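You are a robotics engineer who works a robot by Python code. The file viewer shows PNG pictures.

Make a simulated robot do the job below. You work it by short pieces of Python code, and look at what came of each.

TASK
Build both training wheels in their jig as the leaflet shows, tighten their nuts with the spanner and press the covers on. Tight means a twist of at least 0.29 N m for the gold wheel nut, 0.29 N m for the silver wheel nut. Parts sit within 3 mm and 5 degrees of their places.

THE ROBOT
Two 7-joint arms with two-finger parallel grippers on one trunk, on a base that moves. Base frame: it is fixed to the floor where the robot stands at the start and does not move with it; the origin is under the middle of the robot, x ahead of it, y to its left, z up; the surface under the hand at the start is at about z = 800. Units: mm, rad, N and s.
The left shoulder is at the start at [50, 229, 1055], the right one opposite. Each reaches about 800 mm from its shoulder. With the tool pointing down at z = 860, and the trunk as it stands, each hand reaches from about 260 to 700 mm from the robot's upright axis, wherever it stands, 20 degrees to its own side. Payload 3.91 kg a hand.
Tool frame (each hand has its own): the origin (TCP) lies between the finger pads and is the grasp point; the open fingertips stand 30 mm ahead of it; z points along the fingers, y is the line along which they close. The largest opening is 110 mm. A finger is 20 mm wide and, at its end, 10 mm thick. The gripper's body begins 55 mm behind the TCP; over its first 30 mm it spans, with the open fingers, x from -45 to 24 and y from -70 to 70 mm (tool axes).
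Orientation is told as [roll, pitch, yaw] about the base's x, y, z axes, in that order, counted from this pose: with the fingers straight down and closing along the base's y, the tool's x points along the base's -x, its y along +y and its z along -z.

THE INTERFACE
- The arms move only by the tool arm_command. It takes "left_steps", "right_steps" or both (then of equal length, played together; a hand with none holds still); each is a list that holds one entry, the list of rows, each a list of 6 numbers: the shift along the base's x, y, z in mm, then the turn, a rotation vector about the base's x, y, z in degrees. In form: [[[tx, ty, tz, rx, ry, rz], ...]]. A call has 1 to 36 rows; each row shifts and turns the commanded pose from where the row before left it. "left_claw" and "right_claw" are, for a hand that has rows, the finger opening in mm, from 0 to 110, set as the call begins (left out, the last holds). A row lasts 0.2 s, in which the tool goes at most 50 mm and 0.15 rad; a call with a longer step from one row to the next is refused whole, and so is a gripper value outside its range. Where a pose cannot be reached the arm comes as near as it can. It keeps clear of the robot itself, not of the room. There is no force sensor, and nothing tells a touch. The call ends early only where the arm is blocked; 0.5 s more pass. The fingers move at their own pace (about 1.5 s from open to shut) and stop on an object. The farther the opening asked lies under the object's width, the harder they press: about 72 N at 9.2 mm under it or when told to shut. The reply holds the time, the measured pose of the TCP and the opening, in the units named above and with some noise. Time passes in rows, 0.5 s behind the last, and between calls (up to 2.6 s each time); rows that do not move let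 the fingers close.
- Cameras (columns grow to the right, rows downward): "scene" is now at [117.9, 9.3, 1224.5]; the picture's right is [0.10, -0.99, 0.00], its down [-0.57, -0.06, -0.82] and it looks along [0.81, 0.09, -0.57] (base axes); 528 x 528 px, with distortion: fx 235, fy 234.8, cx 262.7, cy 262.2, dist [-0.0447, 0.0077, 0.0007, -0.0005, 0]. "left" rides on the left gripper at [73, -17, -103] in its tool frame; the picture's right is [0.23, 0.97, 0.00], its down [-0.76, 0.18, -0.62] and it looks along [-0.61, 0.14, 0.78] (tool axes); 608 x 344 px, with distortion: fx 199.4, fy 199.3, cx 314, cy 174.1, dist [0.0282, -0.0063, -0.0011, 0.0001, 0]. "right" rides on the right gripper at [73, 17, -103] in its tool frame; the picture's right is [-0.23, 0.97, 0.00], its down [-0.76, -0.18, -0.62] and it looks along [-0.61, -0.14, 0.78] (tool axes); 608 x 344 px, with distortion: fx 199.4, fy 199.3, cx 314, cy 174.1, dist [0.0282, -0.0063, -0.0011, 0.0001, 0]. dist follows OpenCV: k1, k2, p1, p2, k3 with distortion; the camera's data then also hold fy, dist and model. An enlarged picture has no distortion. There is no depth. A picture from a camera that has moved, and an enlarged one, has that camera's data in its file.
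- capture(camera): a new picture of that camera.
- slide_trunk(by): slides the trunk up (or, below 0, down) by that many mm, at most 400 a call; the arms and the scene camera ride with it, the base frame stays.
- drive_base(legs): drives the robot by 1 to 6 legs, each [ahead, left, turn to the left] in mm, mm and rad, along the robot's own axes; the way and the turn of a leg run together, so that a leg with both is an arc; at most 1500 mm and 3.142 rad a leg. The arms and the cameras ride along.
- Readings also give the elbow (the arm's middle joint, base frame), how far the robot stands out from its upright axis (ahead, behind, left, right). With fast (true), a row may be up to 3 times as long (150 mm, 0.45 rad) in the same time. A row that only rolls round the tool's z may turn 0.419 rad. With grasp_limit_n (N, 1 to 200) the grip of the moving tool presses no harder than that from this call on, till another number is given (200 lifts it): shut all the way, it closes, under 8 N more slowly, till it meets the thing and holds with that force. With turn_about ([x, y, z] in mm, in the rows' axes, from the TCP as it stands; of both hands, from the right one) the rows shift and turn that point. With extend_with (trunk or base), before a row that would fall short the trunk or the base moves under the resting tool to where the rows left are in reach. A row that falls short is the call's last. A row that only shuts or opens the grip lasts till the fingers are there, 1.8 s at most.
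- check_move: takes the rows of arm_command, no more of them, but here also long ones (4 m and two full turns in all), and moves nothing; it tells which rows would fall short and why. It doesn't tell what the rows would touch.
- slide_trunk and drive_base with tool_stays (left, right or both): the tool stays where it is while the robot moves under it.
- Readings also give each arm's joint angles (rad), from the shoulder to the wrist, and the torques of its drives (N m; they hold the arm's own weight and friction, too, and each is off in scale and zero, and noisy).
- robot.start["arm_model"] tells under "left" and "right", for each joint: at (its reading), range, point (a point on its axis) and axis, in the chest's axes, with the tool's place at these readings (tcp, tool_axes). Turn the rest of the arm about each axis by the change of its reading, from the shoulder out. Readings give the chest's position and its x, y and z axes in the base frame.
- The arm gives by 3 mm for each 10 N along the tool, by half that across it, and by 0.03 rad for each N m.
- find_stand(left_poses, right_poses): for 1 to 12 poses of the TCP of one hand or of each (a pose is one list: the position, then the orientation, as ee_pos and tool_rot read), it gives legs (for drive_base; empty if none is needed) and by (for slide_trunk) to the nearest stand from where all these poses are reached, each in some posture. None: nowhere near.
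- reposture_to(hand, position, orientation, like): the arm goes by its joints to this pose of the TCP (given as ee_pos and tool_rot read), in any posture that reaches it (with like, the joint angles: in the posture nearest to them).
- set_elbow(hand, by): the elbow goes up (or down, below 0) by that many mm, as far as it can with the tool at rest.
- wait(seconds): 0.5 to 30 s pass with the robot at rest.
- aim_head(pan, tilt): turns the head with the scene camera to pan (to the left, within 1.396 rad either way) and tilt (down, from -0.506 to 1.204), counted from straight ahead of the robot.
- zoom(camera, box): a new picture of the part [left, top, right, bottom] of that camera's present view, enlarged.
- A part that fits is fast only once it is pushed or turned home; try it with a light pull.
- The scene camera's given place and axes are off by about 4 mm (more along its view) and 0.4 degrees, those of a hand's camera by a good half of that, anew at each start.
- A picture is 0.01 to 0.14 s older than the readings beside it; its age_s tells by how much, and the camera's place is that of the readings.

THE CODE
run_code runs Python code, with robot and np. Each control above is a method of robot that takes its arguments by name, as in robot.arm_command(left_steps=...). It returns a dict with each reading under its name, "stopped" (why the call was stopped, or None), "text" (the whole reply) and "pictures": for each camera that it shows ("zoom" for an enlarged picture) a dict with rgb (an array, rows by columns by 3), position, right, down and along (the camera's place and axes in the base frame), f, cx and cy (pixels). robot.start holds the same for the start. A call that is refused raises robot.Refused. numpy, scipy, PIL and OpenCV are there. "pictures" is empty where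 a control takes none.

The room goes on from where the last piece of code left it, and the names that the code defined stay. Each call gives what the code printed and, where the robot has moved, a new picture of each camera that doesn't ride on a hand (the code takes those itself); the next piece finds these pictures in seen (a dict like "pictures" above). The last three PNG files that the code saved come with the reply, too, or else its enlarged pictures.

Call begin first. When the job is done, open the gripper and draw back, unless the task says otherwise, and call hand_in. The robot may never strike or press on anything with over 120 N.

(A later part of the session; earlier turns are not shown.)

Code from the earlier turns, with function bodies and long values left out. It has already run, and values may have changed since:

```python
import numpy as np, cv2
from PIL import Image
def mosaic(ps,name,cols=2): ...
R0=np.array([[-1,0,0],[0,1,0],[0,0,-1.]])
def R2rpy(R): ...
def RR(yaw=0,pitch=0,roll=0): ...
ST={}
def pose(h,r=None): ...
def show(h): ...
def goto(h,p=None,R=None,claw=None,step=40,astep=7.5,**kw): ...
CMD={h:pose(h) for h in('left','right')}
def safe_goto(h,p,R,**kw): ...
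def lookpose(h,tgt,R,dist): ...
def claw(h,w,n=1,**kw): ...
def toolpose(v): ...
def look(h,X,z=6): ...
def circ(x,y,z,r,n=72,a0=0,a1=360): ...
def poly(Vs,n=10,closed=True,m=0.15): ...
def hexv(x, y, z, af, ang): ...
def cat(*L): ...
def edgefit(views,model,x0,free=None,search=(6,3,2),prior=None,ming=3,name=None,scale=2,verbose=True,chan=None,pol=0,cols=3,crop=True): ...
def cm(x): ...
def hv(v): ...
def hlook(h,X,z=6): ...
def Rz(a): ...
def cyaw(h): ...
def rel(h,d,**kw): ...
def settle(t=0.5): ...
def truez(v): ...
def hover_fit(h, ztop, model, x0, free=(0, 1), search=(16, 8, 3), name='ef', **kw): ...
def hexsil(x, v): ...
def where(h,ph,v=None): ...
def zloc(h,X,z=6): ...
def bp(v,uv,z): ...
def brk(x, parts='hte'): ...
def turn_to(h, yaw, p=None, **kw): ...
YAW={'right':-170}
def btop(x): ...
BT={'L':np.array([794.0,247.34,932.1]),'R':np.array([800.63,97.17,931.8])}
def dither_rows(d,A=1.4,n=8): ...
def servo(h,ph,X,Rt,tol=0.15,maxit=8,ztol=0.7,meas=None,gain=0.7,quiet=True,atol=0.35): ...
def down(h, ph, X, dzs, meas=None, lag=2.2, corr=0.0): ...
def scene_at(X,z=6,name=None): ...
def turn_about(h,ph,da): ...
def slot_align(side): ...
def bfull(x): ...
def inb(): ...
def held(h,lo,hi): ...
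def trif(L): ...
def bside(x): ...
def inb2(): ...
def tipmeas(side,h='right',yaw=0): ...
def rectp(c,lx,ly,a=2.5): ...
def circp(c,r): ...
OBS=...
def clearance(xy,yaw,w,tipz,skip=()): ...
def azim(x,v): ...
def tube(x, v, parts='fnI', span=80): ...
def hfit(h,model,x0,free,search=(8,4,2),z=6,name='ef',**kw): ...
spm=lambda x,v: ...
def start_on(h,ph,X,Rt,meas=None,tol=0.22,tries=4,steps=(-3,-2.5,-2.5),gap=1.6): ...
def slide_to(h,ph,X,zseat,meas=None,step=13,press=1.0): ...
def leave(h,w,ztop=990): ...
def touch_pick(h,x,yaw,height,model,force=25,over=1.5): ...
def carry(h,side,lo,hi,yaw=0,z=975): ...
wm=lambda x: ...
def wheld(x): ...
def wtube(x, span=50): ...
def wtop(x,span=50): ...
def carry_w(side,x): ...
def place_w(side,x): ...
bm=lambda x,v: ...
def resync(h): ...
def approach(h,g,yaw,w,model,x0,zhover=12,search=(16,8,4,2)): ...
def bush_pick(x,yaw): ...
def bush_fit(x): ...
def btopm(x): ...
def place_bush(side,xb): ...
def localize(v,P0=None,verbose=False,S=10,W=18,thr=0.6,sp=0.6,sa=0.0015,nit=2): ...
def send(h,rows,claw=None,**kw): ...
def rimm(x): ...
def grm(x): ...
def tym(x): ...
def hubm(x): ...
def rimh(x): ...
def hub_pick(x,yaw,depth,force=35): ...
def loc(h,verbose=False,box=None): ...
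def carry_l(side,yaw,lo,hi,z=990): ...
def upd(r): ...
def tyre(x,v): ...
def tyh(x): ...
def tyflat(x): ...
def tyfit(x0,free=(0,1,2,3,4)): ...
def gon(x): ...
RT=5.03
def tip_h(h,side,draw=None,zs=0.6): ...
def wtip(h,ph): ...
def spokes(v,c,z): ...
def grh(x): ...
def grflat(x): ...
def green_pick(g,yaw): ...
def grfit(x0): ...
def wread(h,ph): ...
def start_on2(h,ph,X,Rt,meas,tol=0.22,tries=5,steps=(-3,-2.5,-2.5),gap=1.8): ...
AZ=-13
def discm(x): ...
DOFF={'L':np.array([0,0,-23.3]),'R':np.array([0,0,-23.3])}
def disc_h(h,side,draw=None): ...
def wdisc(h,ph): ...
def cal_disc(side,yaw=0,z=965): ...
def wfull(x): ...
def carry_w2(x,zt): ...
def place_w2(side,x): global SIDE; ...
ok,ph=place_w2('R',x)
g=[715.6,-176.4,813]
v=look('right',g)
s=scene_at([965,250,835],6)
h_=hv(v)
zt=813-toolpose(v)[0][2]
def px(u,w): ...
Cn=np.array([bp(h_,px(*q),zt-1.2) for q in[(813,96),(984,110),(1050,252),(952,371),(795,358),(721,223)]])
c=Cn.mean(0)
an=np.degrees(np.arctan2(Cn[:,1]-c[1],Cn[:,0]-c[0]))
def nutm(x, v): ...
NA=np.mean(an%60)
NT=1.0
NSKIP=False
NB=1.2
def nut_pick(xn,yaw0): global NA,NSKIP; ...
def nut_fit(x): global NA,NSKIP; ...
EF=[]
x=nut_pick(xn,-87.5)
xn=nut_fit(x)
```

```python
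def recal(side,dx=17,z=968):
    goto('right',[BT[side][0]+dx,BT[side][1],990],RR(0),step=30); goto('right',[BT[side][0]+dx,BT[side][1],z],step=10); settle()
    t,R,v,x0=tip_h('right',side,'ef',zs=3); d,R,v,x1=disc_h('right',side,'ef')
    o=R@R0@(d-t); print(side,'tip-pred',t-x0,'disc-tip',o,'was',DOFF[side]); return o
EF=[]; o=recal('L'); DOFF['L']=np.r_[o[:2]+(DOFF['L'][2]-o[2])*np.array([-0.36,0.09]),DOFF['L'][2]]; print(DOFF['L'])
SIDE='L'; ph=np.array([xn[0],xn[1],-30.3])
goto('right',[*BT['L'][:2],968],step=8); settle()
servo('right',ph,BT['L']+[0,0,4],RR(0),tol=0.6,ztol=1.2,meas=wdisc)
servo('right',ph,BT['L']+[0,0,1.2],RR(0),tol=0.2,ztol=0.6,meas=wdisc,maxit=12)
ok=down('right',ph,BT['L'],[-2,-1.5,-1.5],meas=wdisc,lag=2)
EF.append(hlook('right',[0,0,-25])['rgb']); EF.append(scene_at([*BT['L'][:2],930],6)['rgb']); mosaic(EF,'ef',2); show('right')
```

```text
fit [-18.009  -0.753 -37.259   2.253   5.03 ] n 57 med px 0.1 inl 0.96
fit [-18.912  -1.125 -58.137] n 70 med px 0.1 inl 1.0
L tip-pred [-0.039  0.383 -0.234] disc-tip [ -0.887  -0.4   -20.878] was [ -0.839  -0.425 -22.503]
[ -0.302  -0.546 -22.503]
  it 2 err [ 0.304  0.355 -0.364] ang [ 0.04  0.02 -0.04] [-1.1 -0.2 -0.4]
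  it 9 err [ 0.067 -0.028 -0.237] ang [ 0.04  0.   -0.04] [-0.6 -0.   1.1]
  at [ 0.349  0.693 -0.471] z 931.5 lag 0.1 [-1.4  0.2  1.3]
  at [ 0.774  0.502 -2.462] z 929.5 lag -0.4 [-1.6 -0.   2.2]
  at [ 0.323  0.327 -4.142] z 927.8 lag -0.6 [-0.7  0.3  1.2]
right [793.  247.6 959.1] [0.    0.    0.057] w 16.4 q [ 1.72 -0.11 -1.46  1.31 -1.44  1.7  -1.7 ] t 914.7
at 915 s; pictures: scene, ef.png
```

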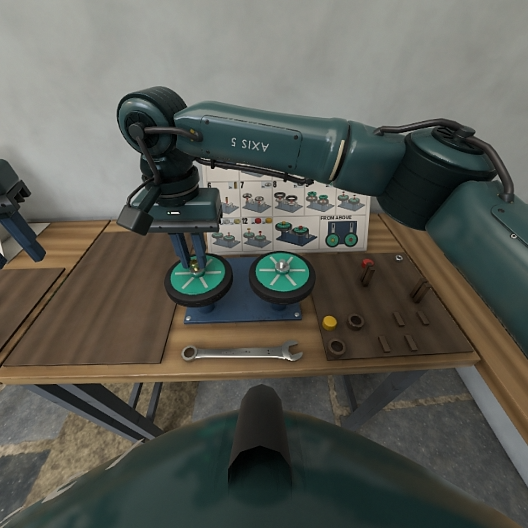

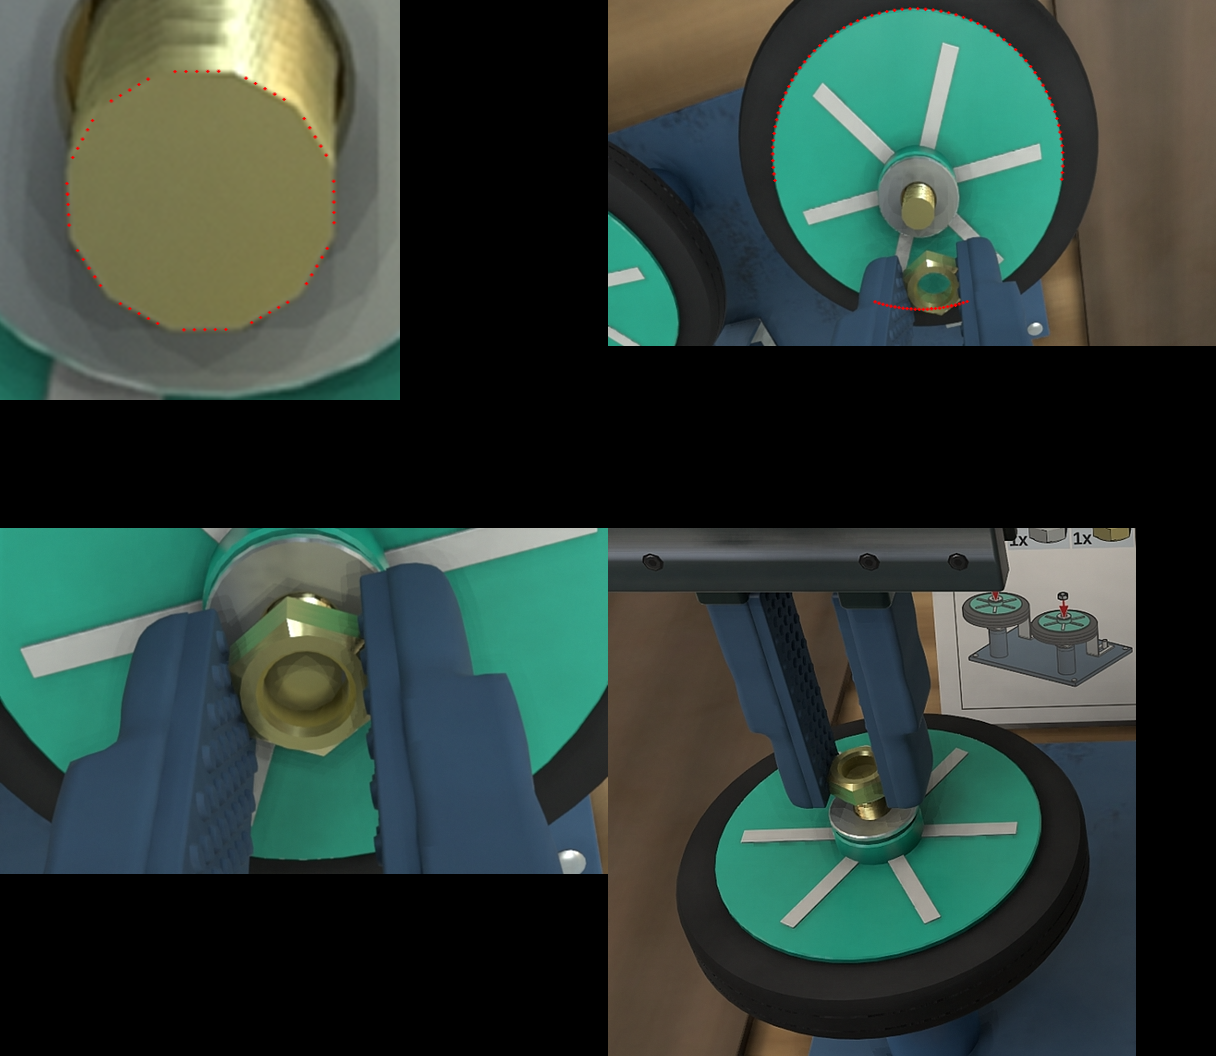

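```python
ok=down('right',ph,BT['L'],[-1.2]*6,meas=wdisc,lag=1.8)
EF=[hlook('right',[0,0,-25])['rgb'],scene_at([*BT['L'][:2],930],6)['rgb']]; mosaic(EF,'ef',2); show('right'); print(CMD['right'][0],ST['right_joint torques'])
```

```text
at [ 0.245  0.381 -4.018] z 928.0 lag 1.3 [-1.  -0.9 -0.6]
  at [ 0.255  0.331 -5.055] z 926.9 lag 1.5 [-0.8  0.2 -0.8]
  at [ 0.377  0.265 -7.179] z 924.8 lag 0.6 [-0.8  0.4 -0.1]
  at [ 0.683 -0.063 -8.108] z 923.9 lag 0.8 [-1.2  0.8  0.8]
  at [ 0.541 -0.02  -6.922] z 925.1 lag 3.2 [-1.1  0.7 -0.4]
right [793.  248.3 955.4] [ 0.    -0.115  0.057] w 16.4 q [ 1.72 -0.11 -1.46  1.32 -1.45  1.7  -1.7 ] t 916.9
[793.152 247.303 952.058] [12.65, 1.95, 5.14, 0.34, 0.0, -0.23, 0.0]
at 917 s; pictures: scene, ef.png
```

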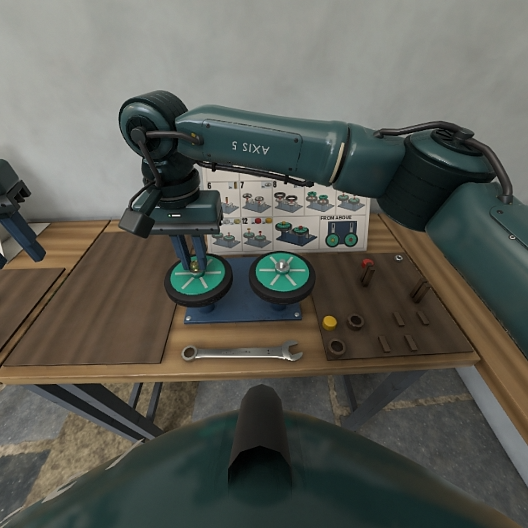

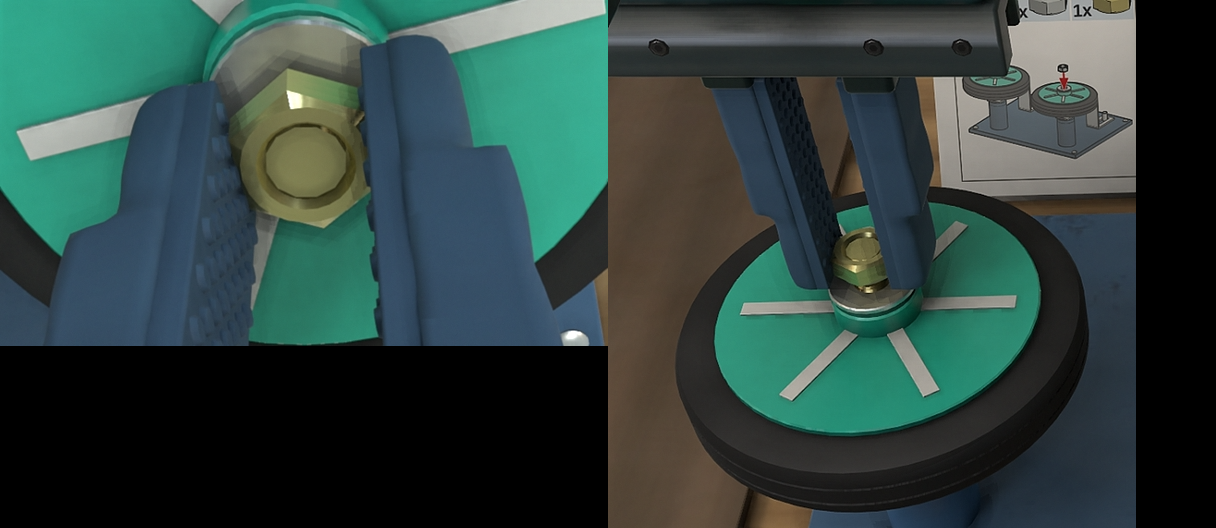

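```python
def nut_state(h='right',xn0=None,draw=None):
    # bolt tip and nut in the hand frame
    global NA,NSKIP
    v=hlook(h,[0,0,-24]); p,R=toolpose(v); yaw=np.degrees(R2rpy(R))[2]; x0=R0@R.T@(BT[SIDE]-p)
    def m(x): return gon([NX[0],NX[1]+x[2],x[0],x[1],RT])
    x=edgefit([hv(v)],lambda x:circ(NX[0],NX[1],x[0],4.92,40,AZ-100,AZ+100),[x0[2]],search=(10,6,3),verbose=False)
    x=edgefit([hv(v)],m,[x[0],2.5-yaw,0],search=(3,2),verbose=False,name=draw)
    return x,v
NX=[xn[0],xn[1]]
def spin(h,da,dz=0,step=15,**kw):
    n=int(np.ceil(abs(da)/step)); r=send(h,[[0,0,dz/n,0,0,da/n]]*n,**kw); YAW[h]+=da; return r
EF=[]
x,v=nut_state(draw='ef'); print(x,pose('right')[0],ST['right_joint torques'])
for i in range(4):
    spin('right',-55,-0.1); x,v=nut_state(draw='ef'); print(YAW['right'],round(np.degrees(ST['right_tool_rot'][2]),1),'tip hz',x,pose('right')[0],ST['right_joint torques'],ST['right_gripper_width'])
```

```text
[-23.229   1.978  -0.011] [793.  248.3 955.4] [12.65, 1.95, 5.14, 0.34, 0.0, -0.23, 0.0]
-55 -55.1 tip hz [-23.03   56.981  -0.012] [793.  248.4 955.1] [13.5, 2.12, 5.13, -0.23, 0.14, -0.07, 0.0] 16.4
-110 -109.9 tip hz [-22.783 111.543  -0.008] [793.3 248.3 954.9] [13.67, 2.41, 5.19, -0.35, 0.08, -0.11, 0.0] 16.4
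-165 -165.2 tip hz [-22.515 166.275  -0.013] [793.7 247.6 955. ] [13.5, 1.97, 5.28, -0.34, 0.38, -0.01, -0.01] 16.4
-220 139.6 tip hz [ -22.268 -138.416   -0.03 ] [793.5 248.  954.7] [14.05, 1.84, 5.88, -1.28, 0.14, -0.26, 0.02] 16.4
at 922 s; pictures: scene, ef.png
```

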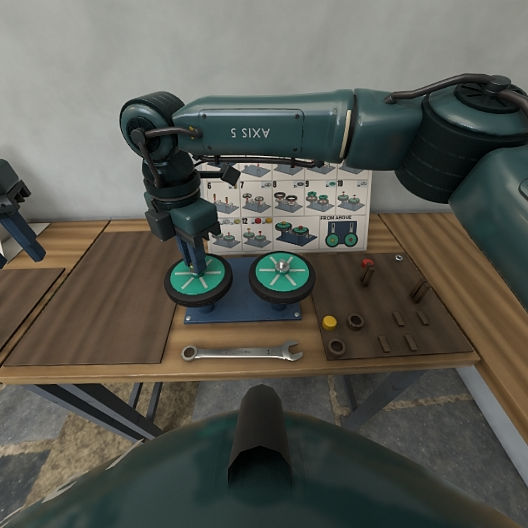

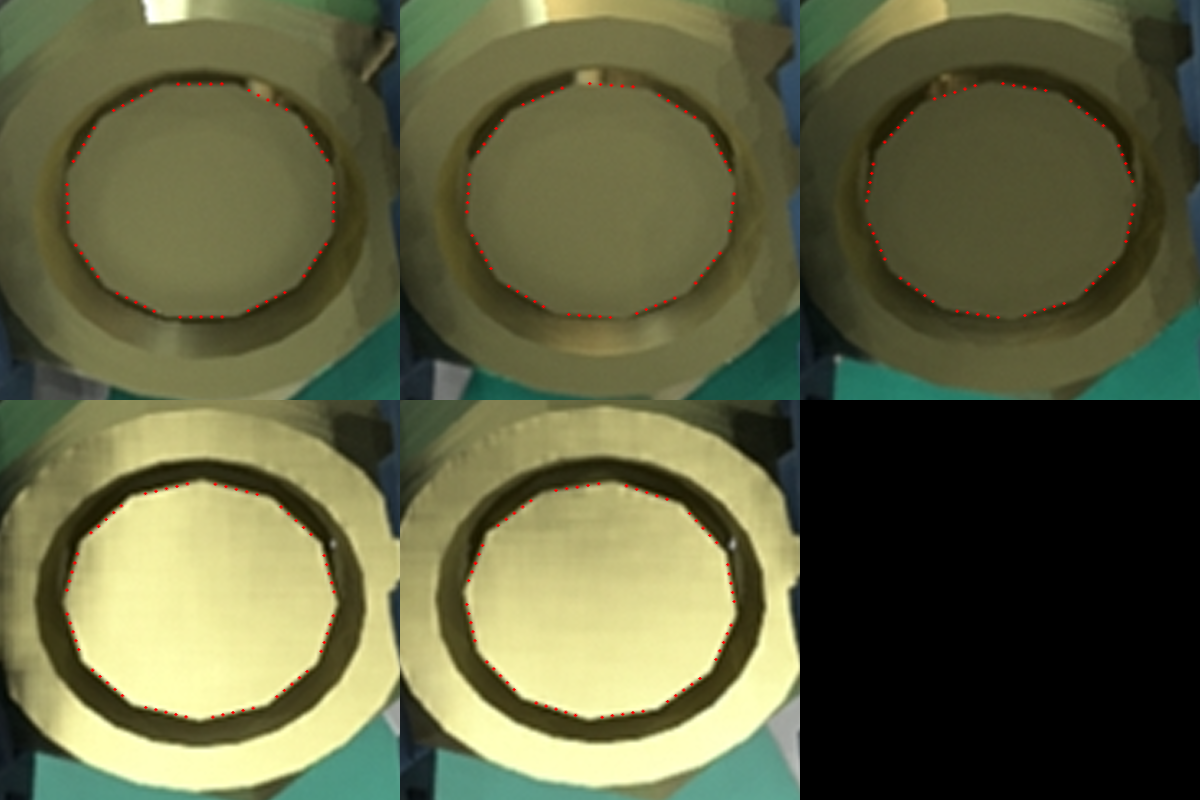

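```python
def nut_look(draw=None):
    # nut pose in the hand and how far the tip stands above it
    global NA,NSKIP; NA=0; NSKIP=True
    v=hlook('right',[0,0,-24]); p,R=toolpose(v); yaw=np.degrees(R2rpy(R))[2]; x0=R0@R.T@(BT[SIDE]-p)
    t=edgefit([hv(v)],cm,[0,-0.1,x0[2],4.92],free=[0,1],search=(12,6,3),verbose=False)
    t=edgefit([hv(v)],gon,[*t[:3],2.2-yaw,RT],search=(3,2),free=[0,1,2,3],verbose=False,name=draw,prior={2:(x0[2],0.15)})
    return t,v
TOT={'L':220,'R':0}
def stroke(back,fwd,force=10,up=0,watch=False):
    claw('right',27)
    if up: rel('right',[0,0,up])
    spin('right',back,step=22); claw('right',0,grasp_limit_n=force); settle(); w0=ST['right_gripper_width']
    n=int(np.ceil(fwd/100))
    for i in range(n):
        spin('right',-fwd/n,-1.5*fwd/n/360,step=20); TOT[SIDE]+=fwd/n
        print('  tot',round(TOT[SIDE]),'yaw',round(YAW['right']),'z',pose('right')[0],'w',w0,ST['right_gripper_width'],'tq7',ST['right_joint torques'][6],'q7',ST['right_joint angles'][6])
        if ST['right_gripper_width']>w0+0.4 or abs(ST['right_joint torques'][6])>0.12: print('  resistance'); return False
    return True
EF=[]
rel('right',[0,0,2.0])
stroke(240,270,up=2.0); t,v=nut_look('ef'); print(t); EF.append(v['rgb'])
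stroke(300,300); t,v=nut_look('ef'); print(t); EF.append(v['rgb'])
EF.append(scene_at([*BT['L'][:2],925],6)['rgb']); mosaic(EF,'ef',3)
```

```text
tot 310 yaw -70 z [793.5 247.3 958. ] w 16.7 16.7 tq7 -0.03 q7 -0.476
  tot 400 yaw -160 z [792.  248.  957.2] w 16.7 16.7 tq7 -0.03 q7 1.084
  tot 490 yaw -250 z [792.2 248.1 956.8] w 16.7 16.7 tq7 -0.01 q7 2.623
[   0.055   -0.076  -23.902 -109.526    5.03 ]
  tot 590 yaw -50 z [793.9 248.2 955.5] w 16.8 16.8 tq7 -0.07 q7 -0.827
  tot 690 yaw -150 z [793.7 247.9 955.4] w 16.8 16.8 tq7 -0.04 q7 0.909
  tot 790 yaw -250 z [793.8 247.4 955. ] w 16.8 16.8 tq7 0.0 q7 2.625
[  -0.281   -0.171  -22.801 -110.009    5.03 ]
at 942 s; pictures: scene, ef.png
```

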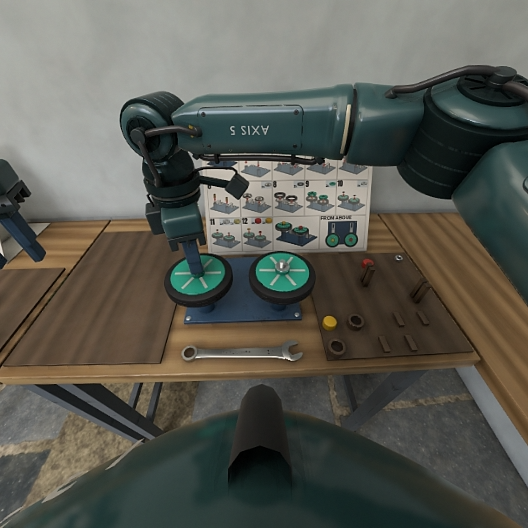

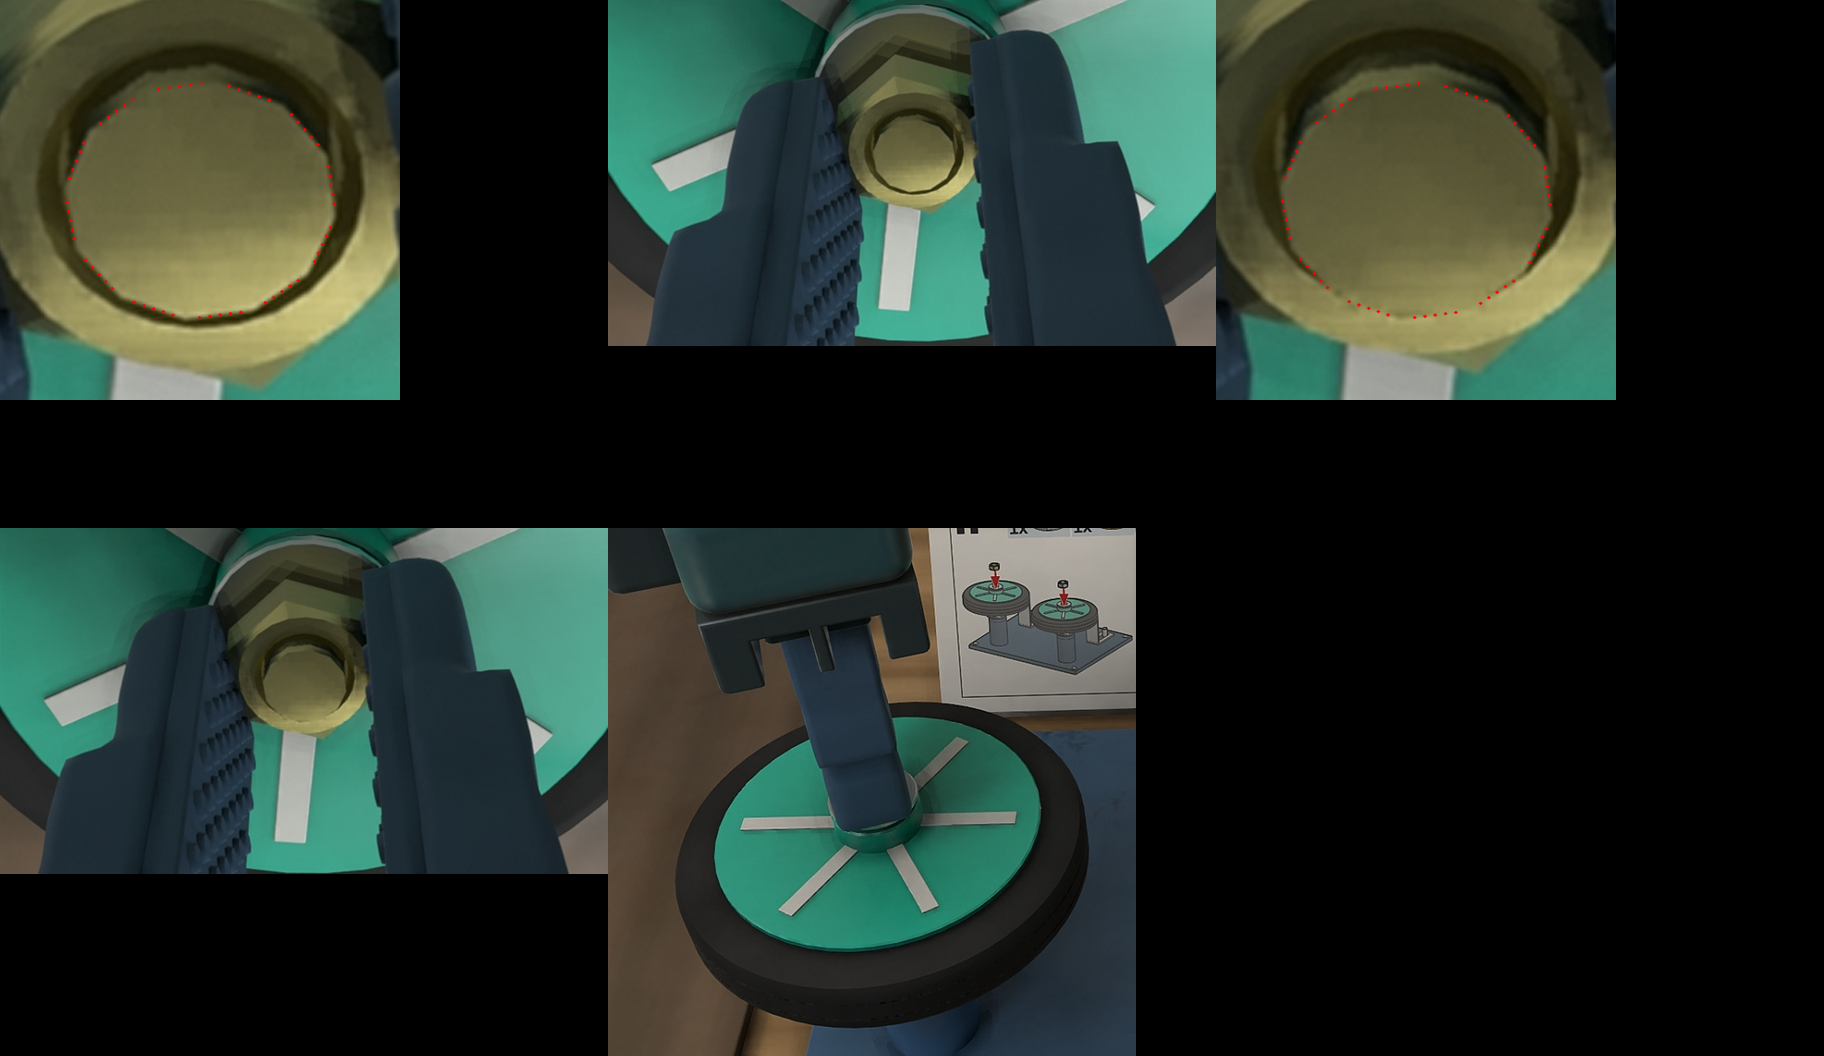

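```python
def fine(n,da=30):
    w0=ST['right_gripper_width']
    for i in range(n):
        spin('right',-da,-1.5*da/360,step=10); TOT[SIDE]+=da
        print('  tot',round(TOT[SIDE]),'yaw',round(YAW['right']),'meas',round((np.degrees(ST['right_tool_rot'][2])-YAW['right']+180)%360-180,2),'z',pose('right')[0][2],'w',ST['right_gripper_width'],'tq7',ST['right_joint torques'][6])
        if ST['right_gripper_width']>w0+0.25 or abs(ST['right_joint torques'][6])>0.11: print('  resistance'); return False
    return True
claw('right',27); spin('right',300,step=22); claw('right',0,grasp_limit_n=6); settle(2); print(ST['right_gripper_width'])
spin('right',-120,-0.5,step=20); TOT['L']+=120
fine(6)
EF=[]; t,v=nut_look('ef'); print(t); EF.append(v['rgb']); mosaic(EF,'ef',3)
```

```text
16.7
  tot 940 yaw -100 meas -0.1 z 954.1 w 16.7 tq7 -0.04
  tot 970 yaw -130 meas -0.35 z 954.0 w 16.7 tq7 0.0
  tot 1000 yaw -160 meas -0.26 z 953.9 w 16.7 tq7 -0.02
  tot 1030 yaw -190 meas -0.35 z 953.8 w 16.7 tq7 -0.08
  tot 1060 yaw -220 meas -0.2 z 953.7 w 16.7 tq7 0.0
  tot 1090 yaw -250 meas -0.05 z 952.4 w 16.7 tq7 -0.1
[  -0.062   -0.145  -21.097 -110.725    5.03 ]
at 958 s; pictures: scene, ef.png
```

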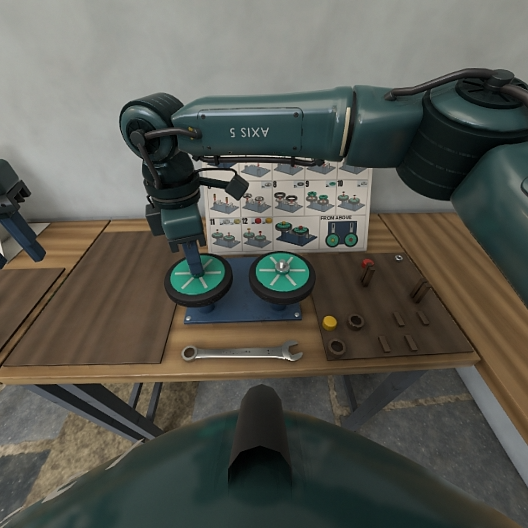

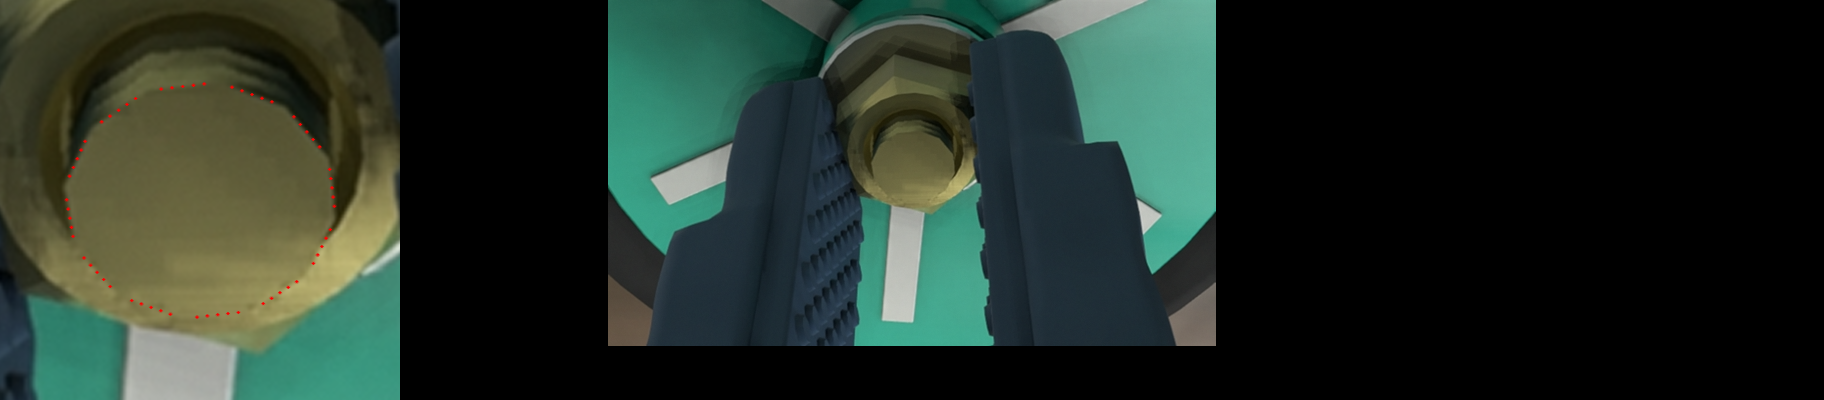

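```python
claw('right',27); rel('right',[0,0,0.8]); spin('right',300,step=22); claw('right',0,grasp_limit_n=6); settle(2); print(ST['right_gripper_width'])
fine(10,20)
EF=[]; t,v=nut_look('ef'); print(t); EF.append(v['rgb']); mosaic(EF,'ef',3)
```

```text
16.8
  tot 1110 yaw 30 meas -0.09 z 953.5 w 16.8 tq7 -0.01
  tot 1130 yaw 10 meas 0.08 z 953.4 w 16.8 tq7 -0.01
  tot 1150 yaw -10 meas -0.08 z 953.3 w 16.8 tq7 -0.06
  tot 1170 yaw -30 meas -0.08 z 954.1 w 16.8 tq7 -0.06
  tot 1190 yaw -50 meas -0.02 z 954.0 w 16.8 tq7 0.0
  tot 1210 yaw -70 meas -0.02 z 953.0 w 16.8 tq7 -0.08
  tot 1230 yaw -90 meas -0.24 z 953.2 w 16.8 tq7 -0.02
  tot 1250 yaw -110 meas 0.16 z 953.3 w 16.8 tq7 0.02
  tot 1270 yaw -130 meas -0.0 z 953.2 w 16.8 tq7 0.01
  tot 1290 yaw -150 meas -0.17 z 953.2 w 16.8 tq7 0.02
[  0.64   -0.208 -21.362 149.034   5.03 ]
at 974 s; pictures: scene, ef.png
```

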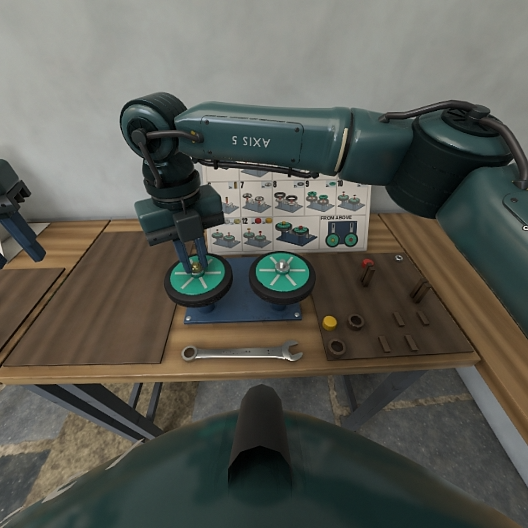

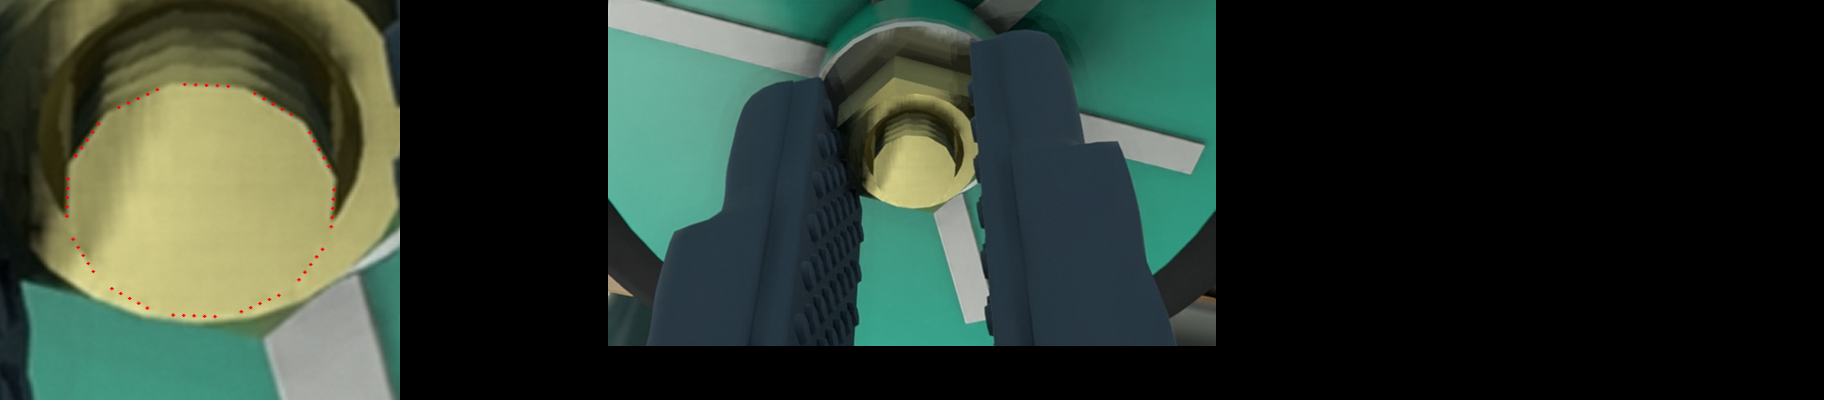

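```python
R=RR(-35,-55); pp=lookpose('left',[*BT['L'][:2],922],R,290); print(pp)
resync('left')
r=safe_goto('left',[pp[0],pp[1]+40,1020],RR(-20,-30),claw=110)
r=safe_goto('left',pp,R); settle(); show('left')
v=look('left',[*BT['L'][:2],922],6); Image.fromarray(cv2.resize(v['rgb'],None,fx=2.5,fy=2.5,interpolation=cv2.INTER_CUBIC)).save('v.png')
```

```text
[659.42  330.657 972.788]
  resync [-0.4  0.1 -3.2] [ 0.29  0.04 -0.12]
NO [np.float64(659.4200885466043), np.float64(370.657405568978), 1020] left hand would fall short: row 6, 7 (row 6: joint 4 at its end (1 is at the shoulder); short by 13.0 mm and 0.087 rad; the last pose is in reach with the trunk moved by -50.0 mm; with extend_with the robot looks for a place from which the rows are in reach)
NO [659.42  330.657 972.788] left hand would fall short: row 5, 6, 7, 8, 9, 10 (row 5: joint 4 at its end (1 is at the shoulder); short by 3.0 mm and 0.017 rad; the last pose is in reach with the trunk moved by -200.0 mm; with extend_with the robot looks for a place from which the rows are in reach)
left [ 739.6  480.1 1016.8] [ 0.286 -0.057 19.882] w 40.0 q [ 2.33  1.31 -1.92  2.01 -1.23  1.84 -2.08] t 975.3
at 975 s; pictures: scene, v.png
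```

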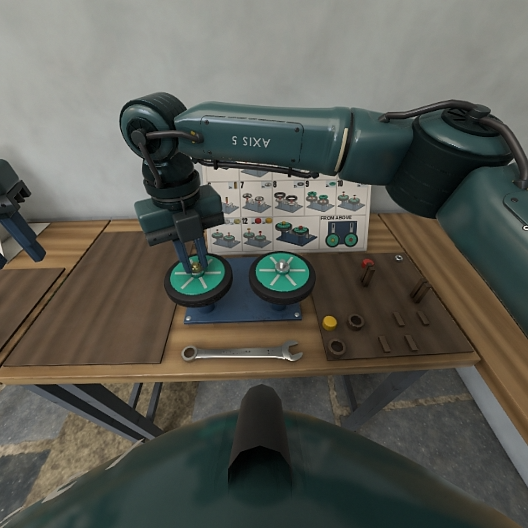

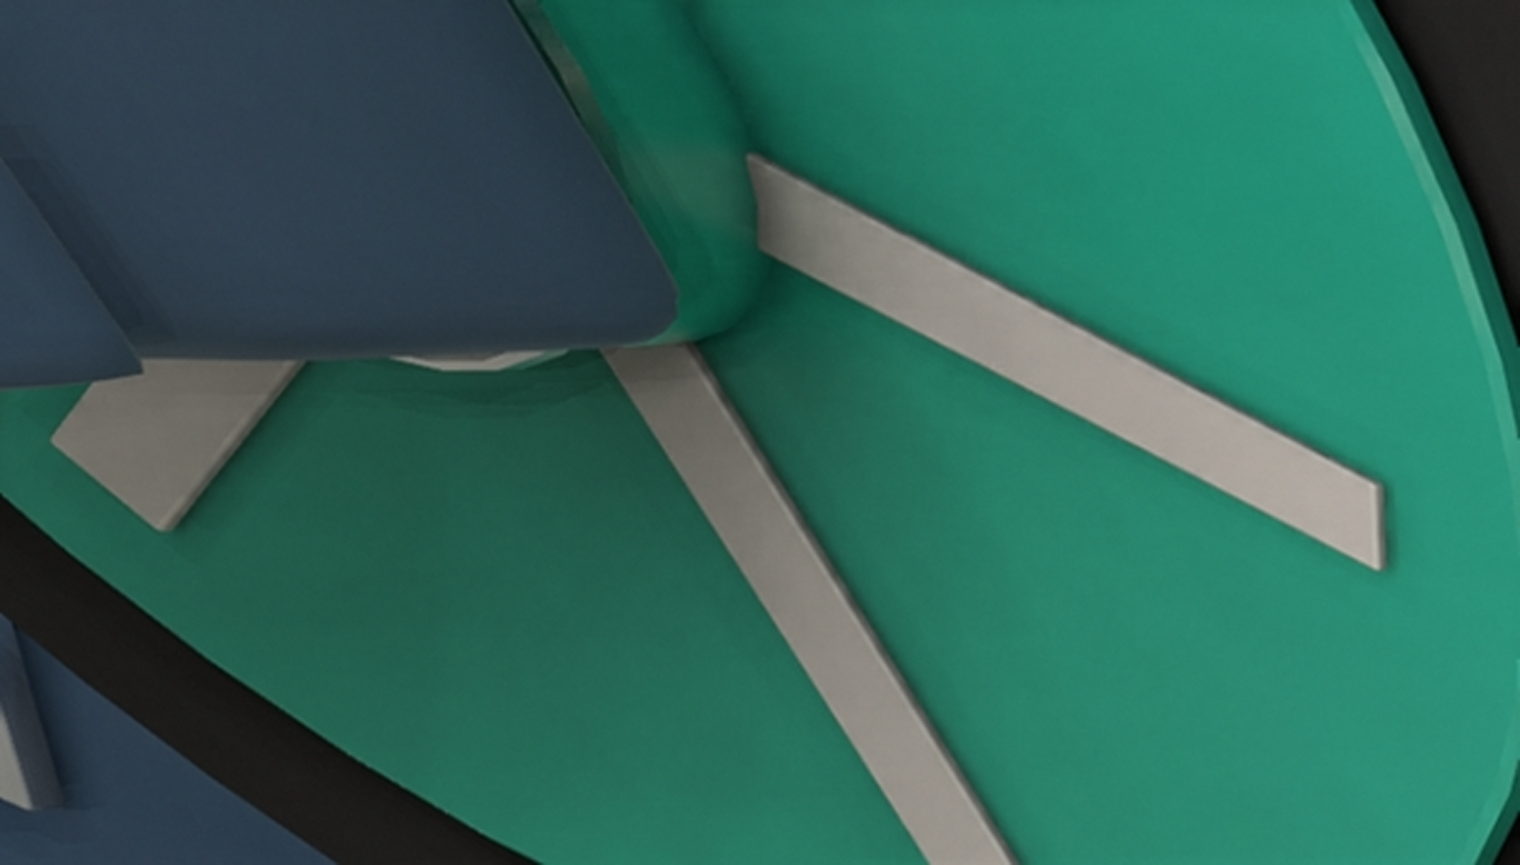

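```python
fine(5,20)
EF=[]; t,v=nut_look('ef'); print(t); EF.append(v['rgb']); mosaic(EF,'ef',3)
```

```text
tot 1310 yaw -170 meas 0.4 z 953.2 w 16.8 tq7 0.04
  tot 1330 yaw -190 meas 0.11 z 953.1 w 16.8 tq7 0.05
  tot 1350 yaw -210 meas 0.11 z 954.5 w 16.8 tq7 0.06
  tot 1370 yaw -230 meas 0.06 z 954.9 w 17.5 tq7 0.02
  resistance
[  -0.259   -0.063  -21.636 -131.285    5.03 ]
at 978 s; pictures: scene, ef.png
```

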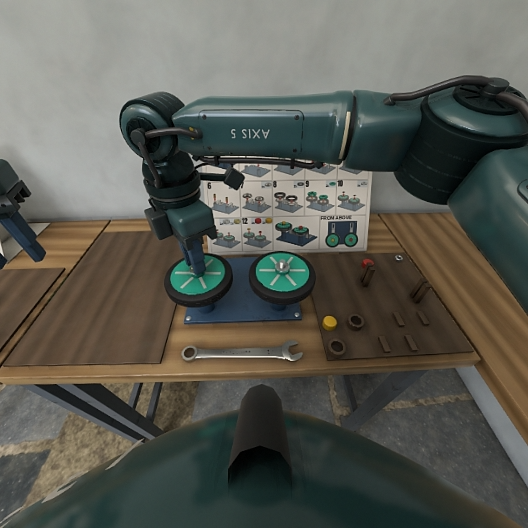

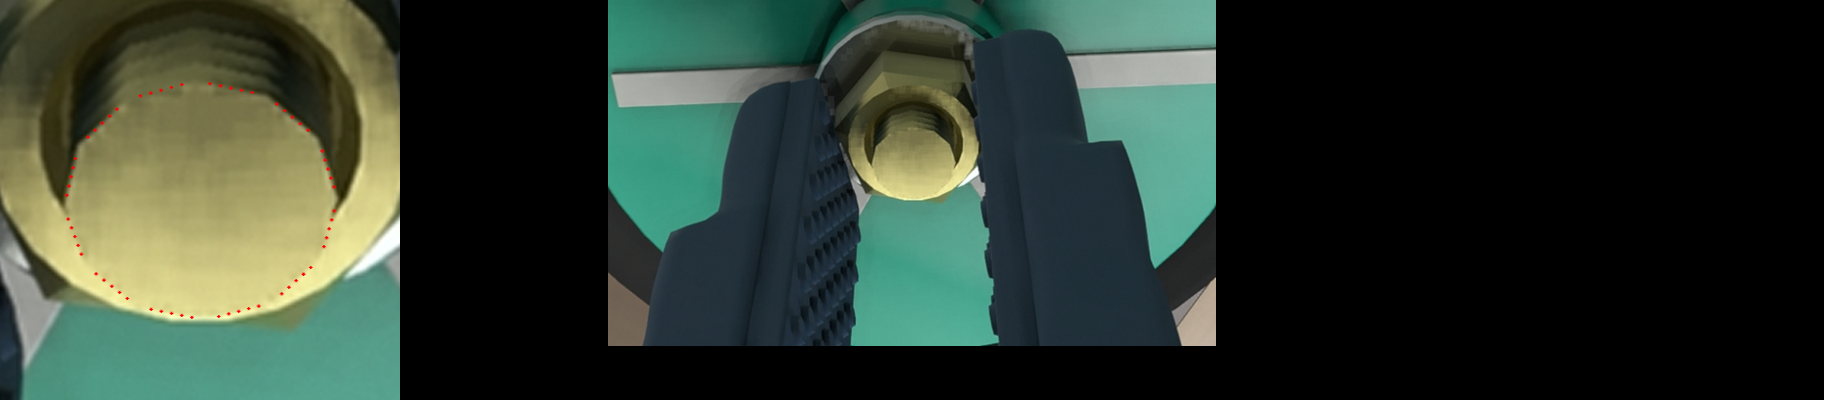

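```python
claw('right',28); rel('right',[0,0,20],step=10); rel('right',[0,0,20],step=20)
turn_to('right',-60,[800,100,995])
g=[943.3,-216.5,813]; EF=[]
turn_to('right',-60,[g[0]-40,g[1],990],claw=30); resync('right')
goto('right',[g[0],g[1],875],RR(-60),step=30); goto('right',[g[0],g[1],853],step=10); settle()
v=look('right',g); h_=hv(v); p,R=toolpose(v); x0=R0@R.T@(np.array(g)-p); print(x0)
Image.fromarray(cv2.resize(v['rgb'],None,fx=2,fy=2,interpolation=cv2.INTER_CUBIC)).save('v.png')
```

```text
resync [-1.5  0.5  4.5] [-0.09  0.28  0.13]
[ -0.367   0.085 -39.826]
at 992 s; pictures: scene, v.png
```

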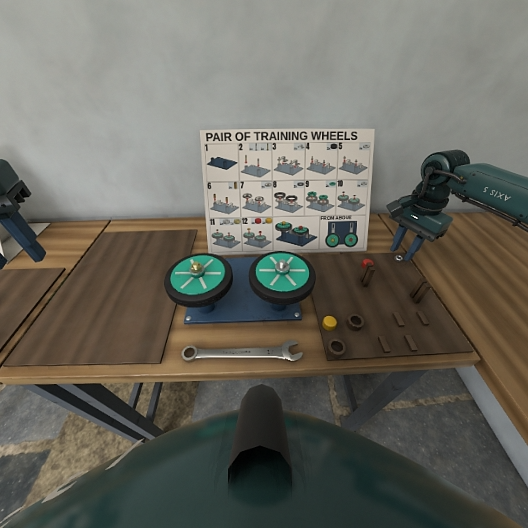

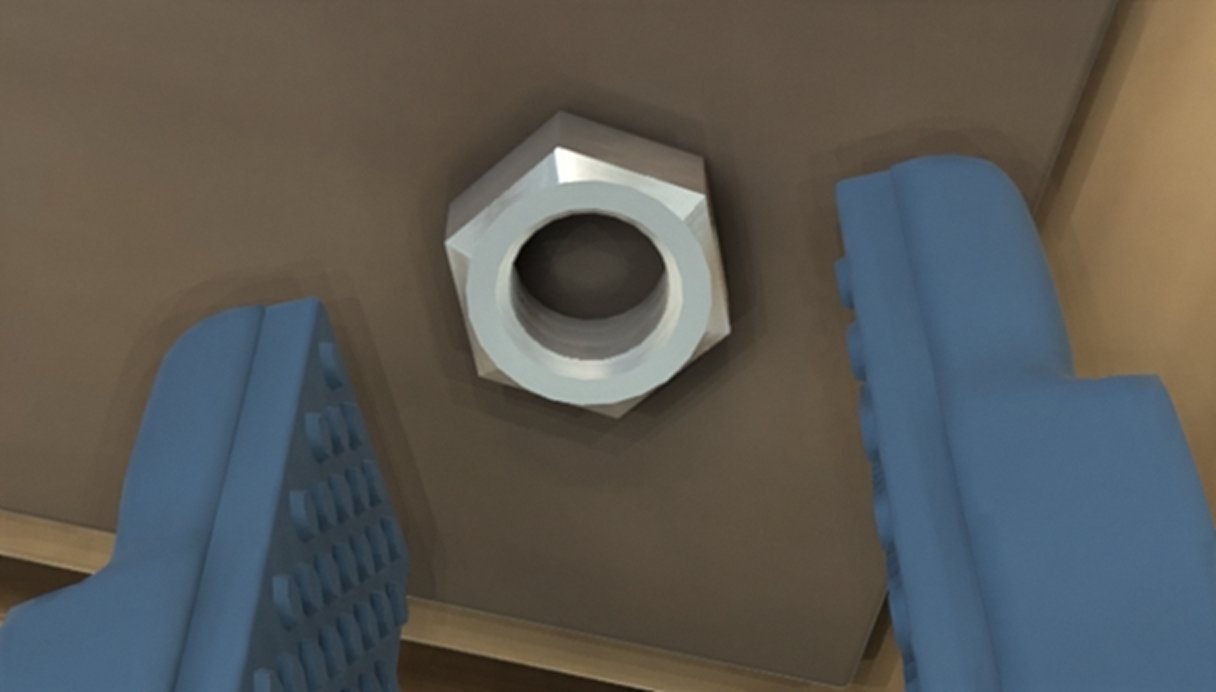

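```python
Cn=np.array([bp(h_,np.array(q)/2,x0[2]-1.2) for q in[(557,147),(704,194),(731,333),(619,418),(478,375),(445,243)]]); c=Cn.mean(0)
an=(np.degrees(np.arctan2(Cn[:,1]-c[1],Cn[:,0]-c[0]))+30)%60-30; print(c,an)
NA=an.mean(); NSKIP=False; EF=[]
xn=edgefit([h_],nutm,[c[0],c[1],x0[2],17.1,NA,8,5.3],free=[0,1,4],search=(6,4,2),name='ef')
x=nut_pick(xn,-60); del OBS['snut']
goto('right',[*CMD['right'][0][:2],900],step=20); goto('right',[880,-200,990],step=20); held('right',15,18)
turn_to('right',0,[850,172,990]); held('right',15,18); resync('right')
xn=nut_fit(x); NX=[xn[0],xn[1]]
SIDE='R'; ph=np.array([xn[0],xn[1],-30.3])
goto('right',[BT['R'][0]+17,BT['R'][1],990],RR(0),step=30); goto('right',[BT['R'][0]+17,BT['R'][1],968],step=10); settle()
t,R,v,x0=tip_h('right','R','ef',zs=3); print('tip-pred',t-x0)
def discm(x): return circ(x[0],x[1],x[2]-2.6,48,90,AZ+180-95,AZ+180+95)
d,R,v,x1=disc_h('right','R','ef'); print('disc-tip',R@R0@(d-t),DOFF['R'])
```

```text
[ -1.25   -1.261 -41.026] [-1.853 -1.697 -2.575 -1.745 -2.719 -2.081]
fit [ -1.417  -1.285 -39.826  17.1    -2.154   8.      5.3  ] n 95 med px 0.16 inl 0.93
fit [ -0.81    0.234 -27.     17.1     0.      8.      5.3  ] n 93 med px 0.32 inl 0.96
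  down by 4.100000000000023 z 835.6
fit [ -0.288  -0.408 -22.3    17.1     0.      8.      5.3  ] n 93 med px 0.28 inl 0.91
right [ 943.1 -215.3  835.6] [  0.     -0.115 -61.937] w 16.4 q [ 1.51  0.82 -1.57  1.22 -1.6   1.51 -1.67] t 997.1
  resync [ 1.1 -0.6  0.1] [ 0.06 -0.   -0.29]
fit [ -0.29   -0.1   -22.3    17.1    -0.234   8.      5.319] n 72 med px 0.09 inl 0.97
fit [-18.328  -0.319 -35.771   0.202   5.03 ] n 54 med px 0.07 inl 0.94
tip-pred [-0.903 -0.475 -0.17 ]
fit [-18.588  -1.362 -56.361] n 90 med px 0.09 inl 1.0
disc-tip [ -0.295  -1.038 -20.59 ] [ -0.217  -0.429 -22.632]
at 1007 s; pictures: scene, ef.png
```

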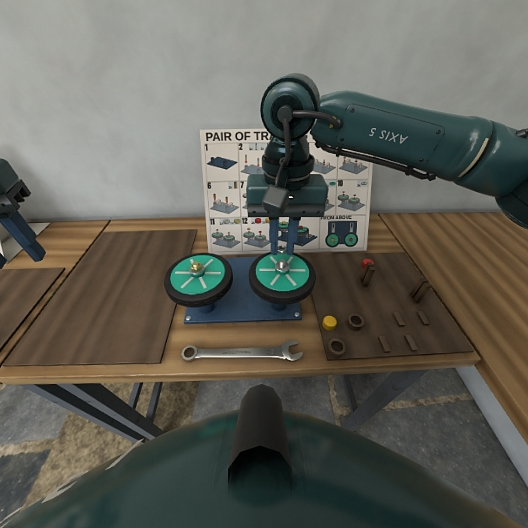

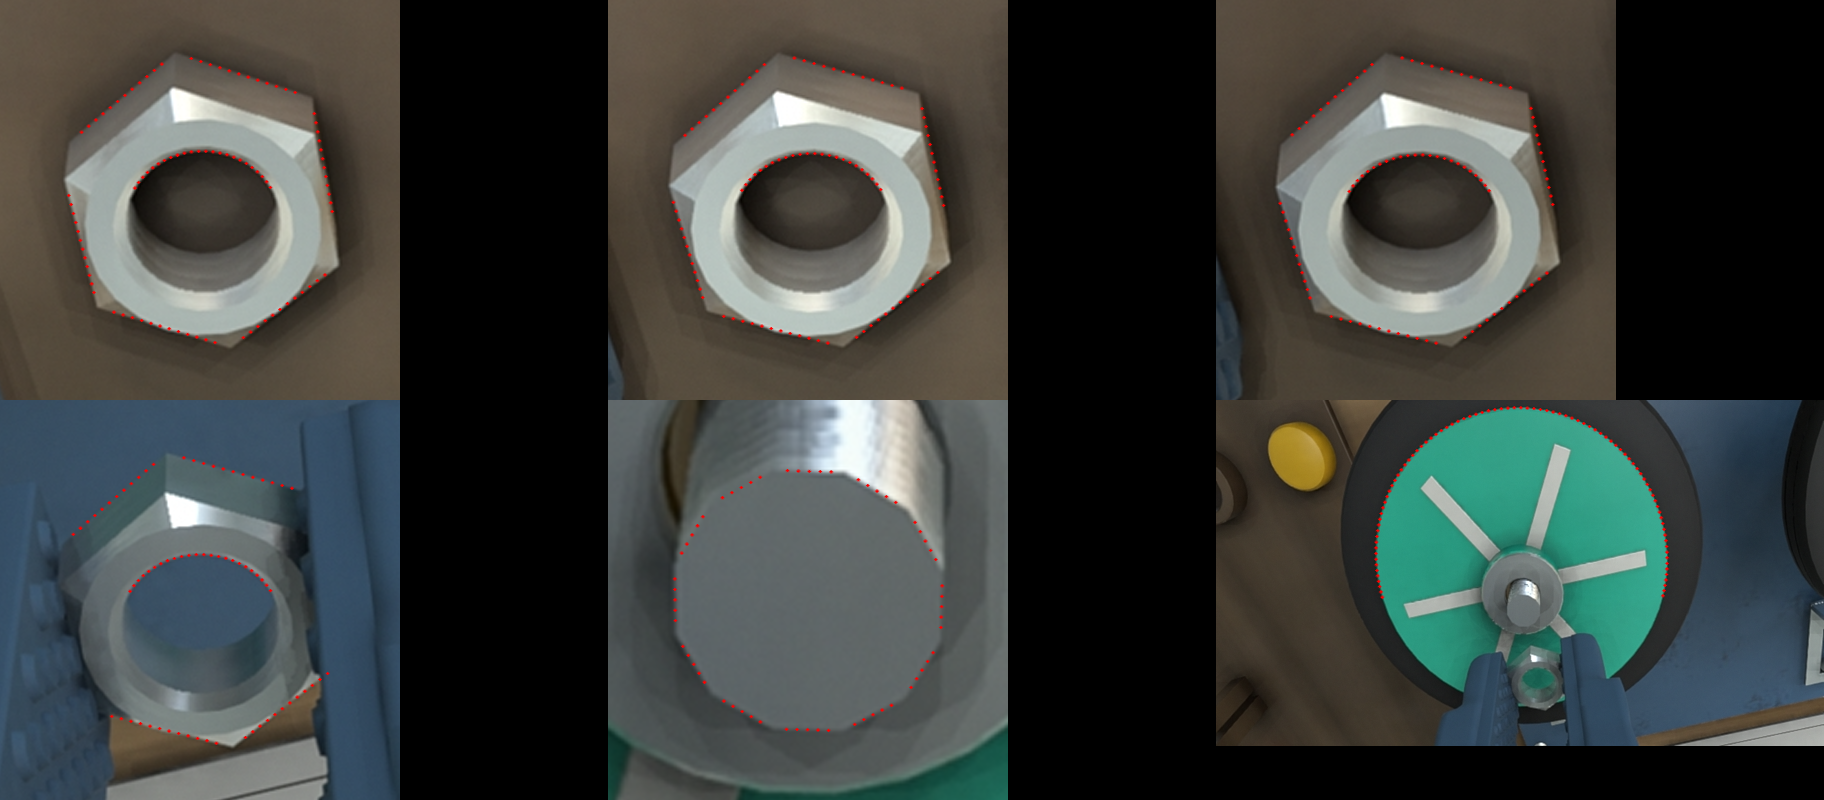

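```python
DOFF['R']=R@R0@(d-t)
goto('right',[*BT['R'][:2],968],step=8); settle()
servo('right',ph,BT['R']+[0,0,4],RR(0),tol=0.6,ztol=1.2,meas=wdisc)
servo('right',ph,BT['R']+[0,0,1.2],RR(0),tol=0.2,ztol=0.6,meas=wdisc,maxit=12)
ok=down('right',ph,BT['R'],[-2,-2,-2,-1.5,-1.2,-1.2,-1.2],meas=wdisc,lag=2.3,corr=0.5)
EF=[hlook('right',[0,0,-25])['rgb'],scene_at([*BT['R'][:2],930],6)['rgb']]; show('right')
x,v=nut_state(draw='ef'); print(x,ST['right_joint torques'])
```

```text
it 4 err [0.319 0.068 0.302] ang [-0.02 -0.08 -0.2 ] [-1.   0.3  0.4]
  it 11 err [-0.669 -0.676  0.16 ] ang [ 0.08 -0.09 -0.3 ] [-1.8 -0.9  0.5]
  at [-0.351 -0.558 -0.635] z 931.3 lag 0.3 [-0.9  0.6 -0.2]
  at [ 0.074  0.091 -2.908] z 929.0 lag 0.1 [ 0.1  0.3 -0.5]
  at [ 0.207  0.018 -4.518] z 927.4 lag 0.5 [-0.8 -0.  -0.2]
  at [ 0.09   0.072 -6.668] z 925.3 lag -0.2 [-1.1 -0.3 -0.1]
  at [ 0.172  0.04  -6.675] z 925.3 lag 1.0 [-1.3 -0.2 -0.1]
  at [ 0.157  0.036 -6.691] z 925.3 lag 2.2 [-1.2 -0.2 -0.2]
  at [ 0.113  0.058 -6.663] z 925.3 lag 3.4 [-1.6 -0.4 -0.4]
right [799.3  97.7 955. ] [0.057 0.    0.229] w 16.4 q [ 1.71  0.37 -1.46  1.73 -1.41  1.7  -1.76] t 1017.7
[-23.172  -0.172   0.001] [11.68, 0.94, 4.66, -0.05, -0.14, -0.23, -0.03]
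at 1018 s; pictures: scene, ef.png
```

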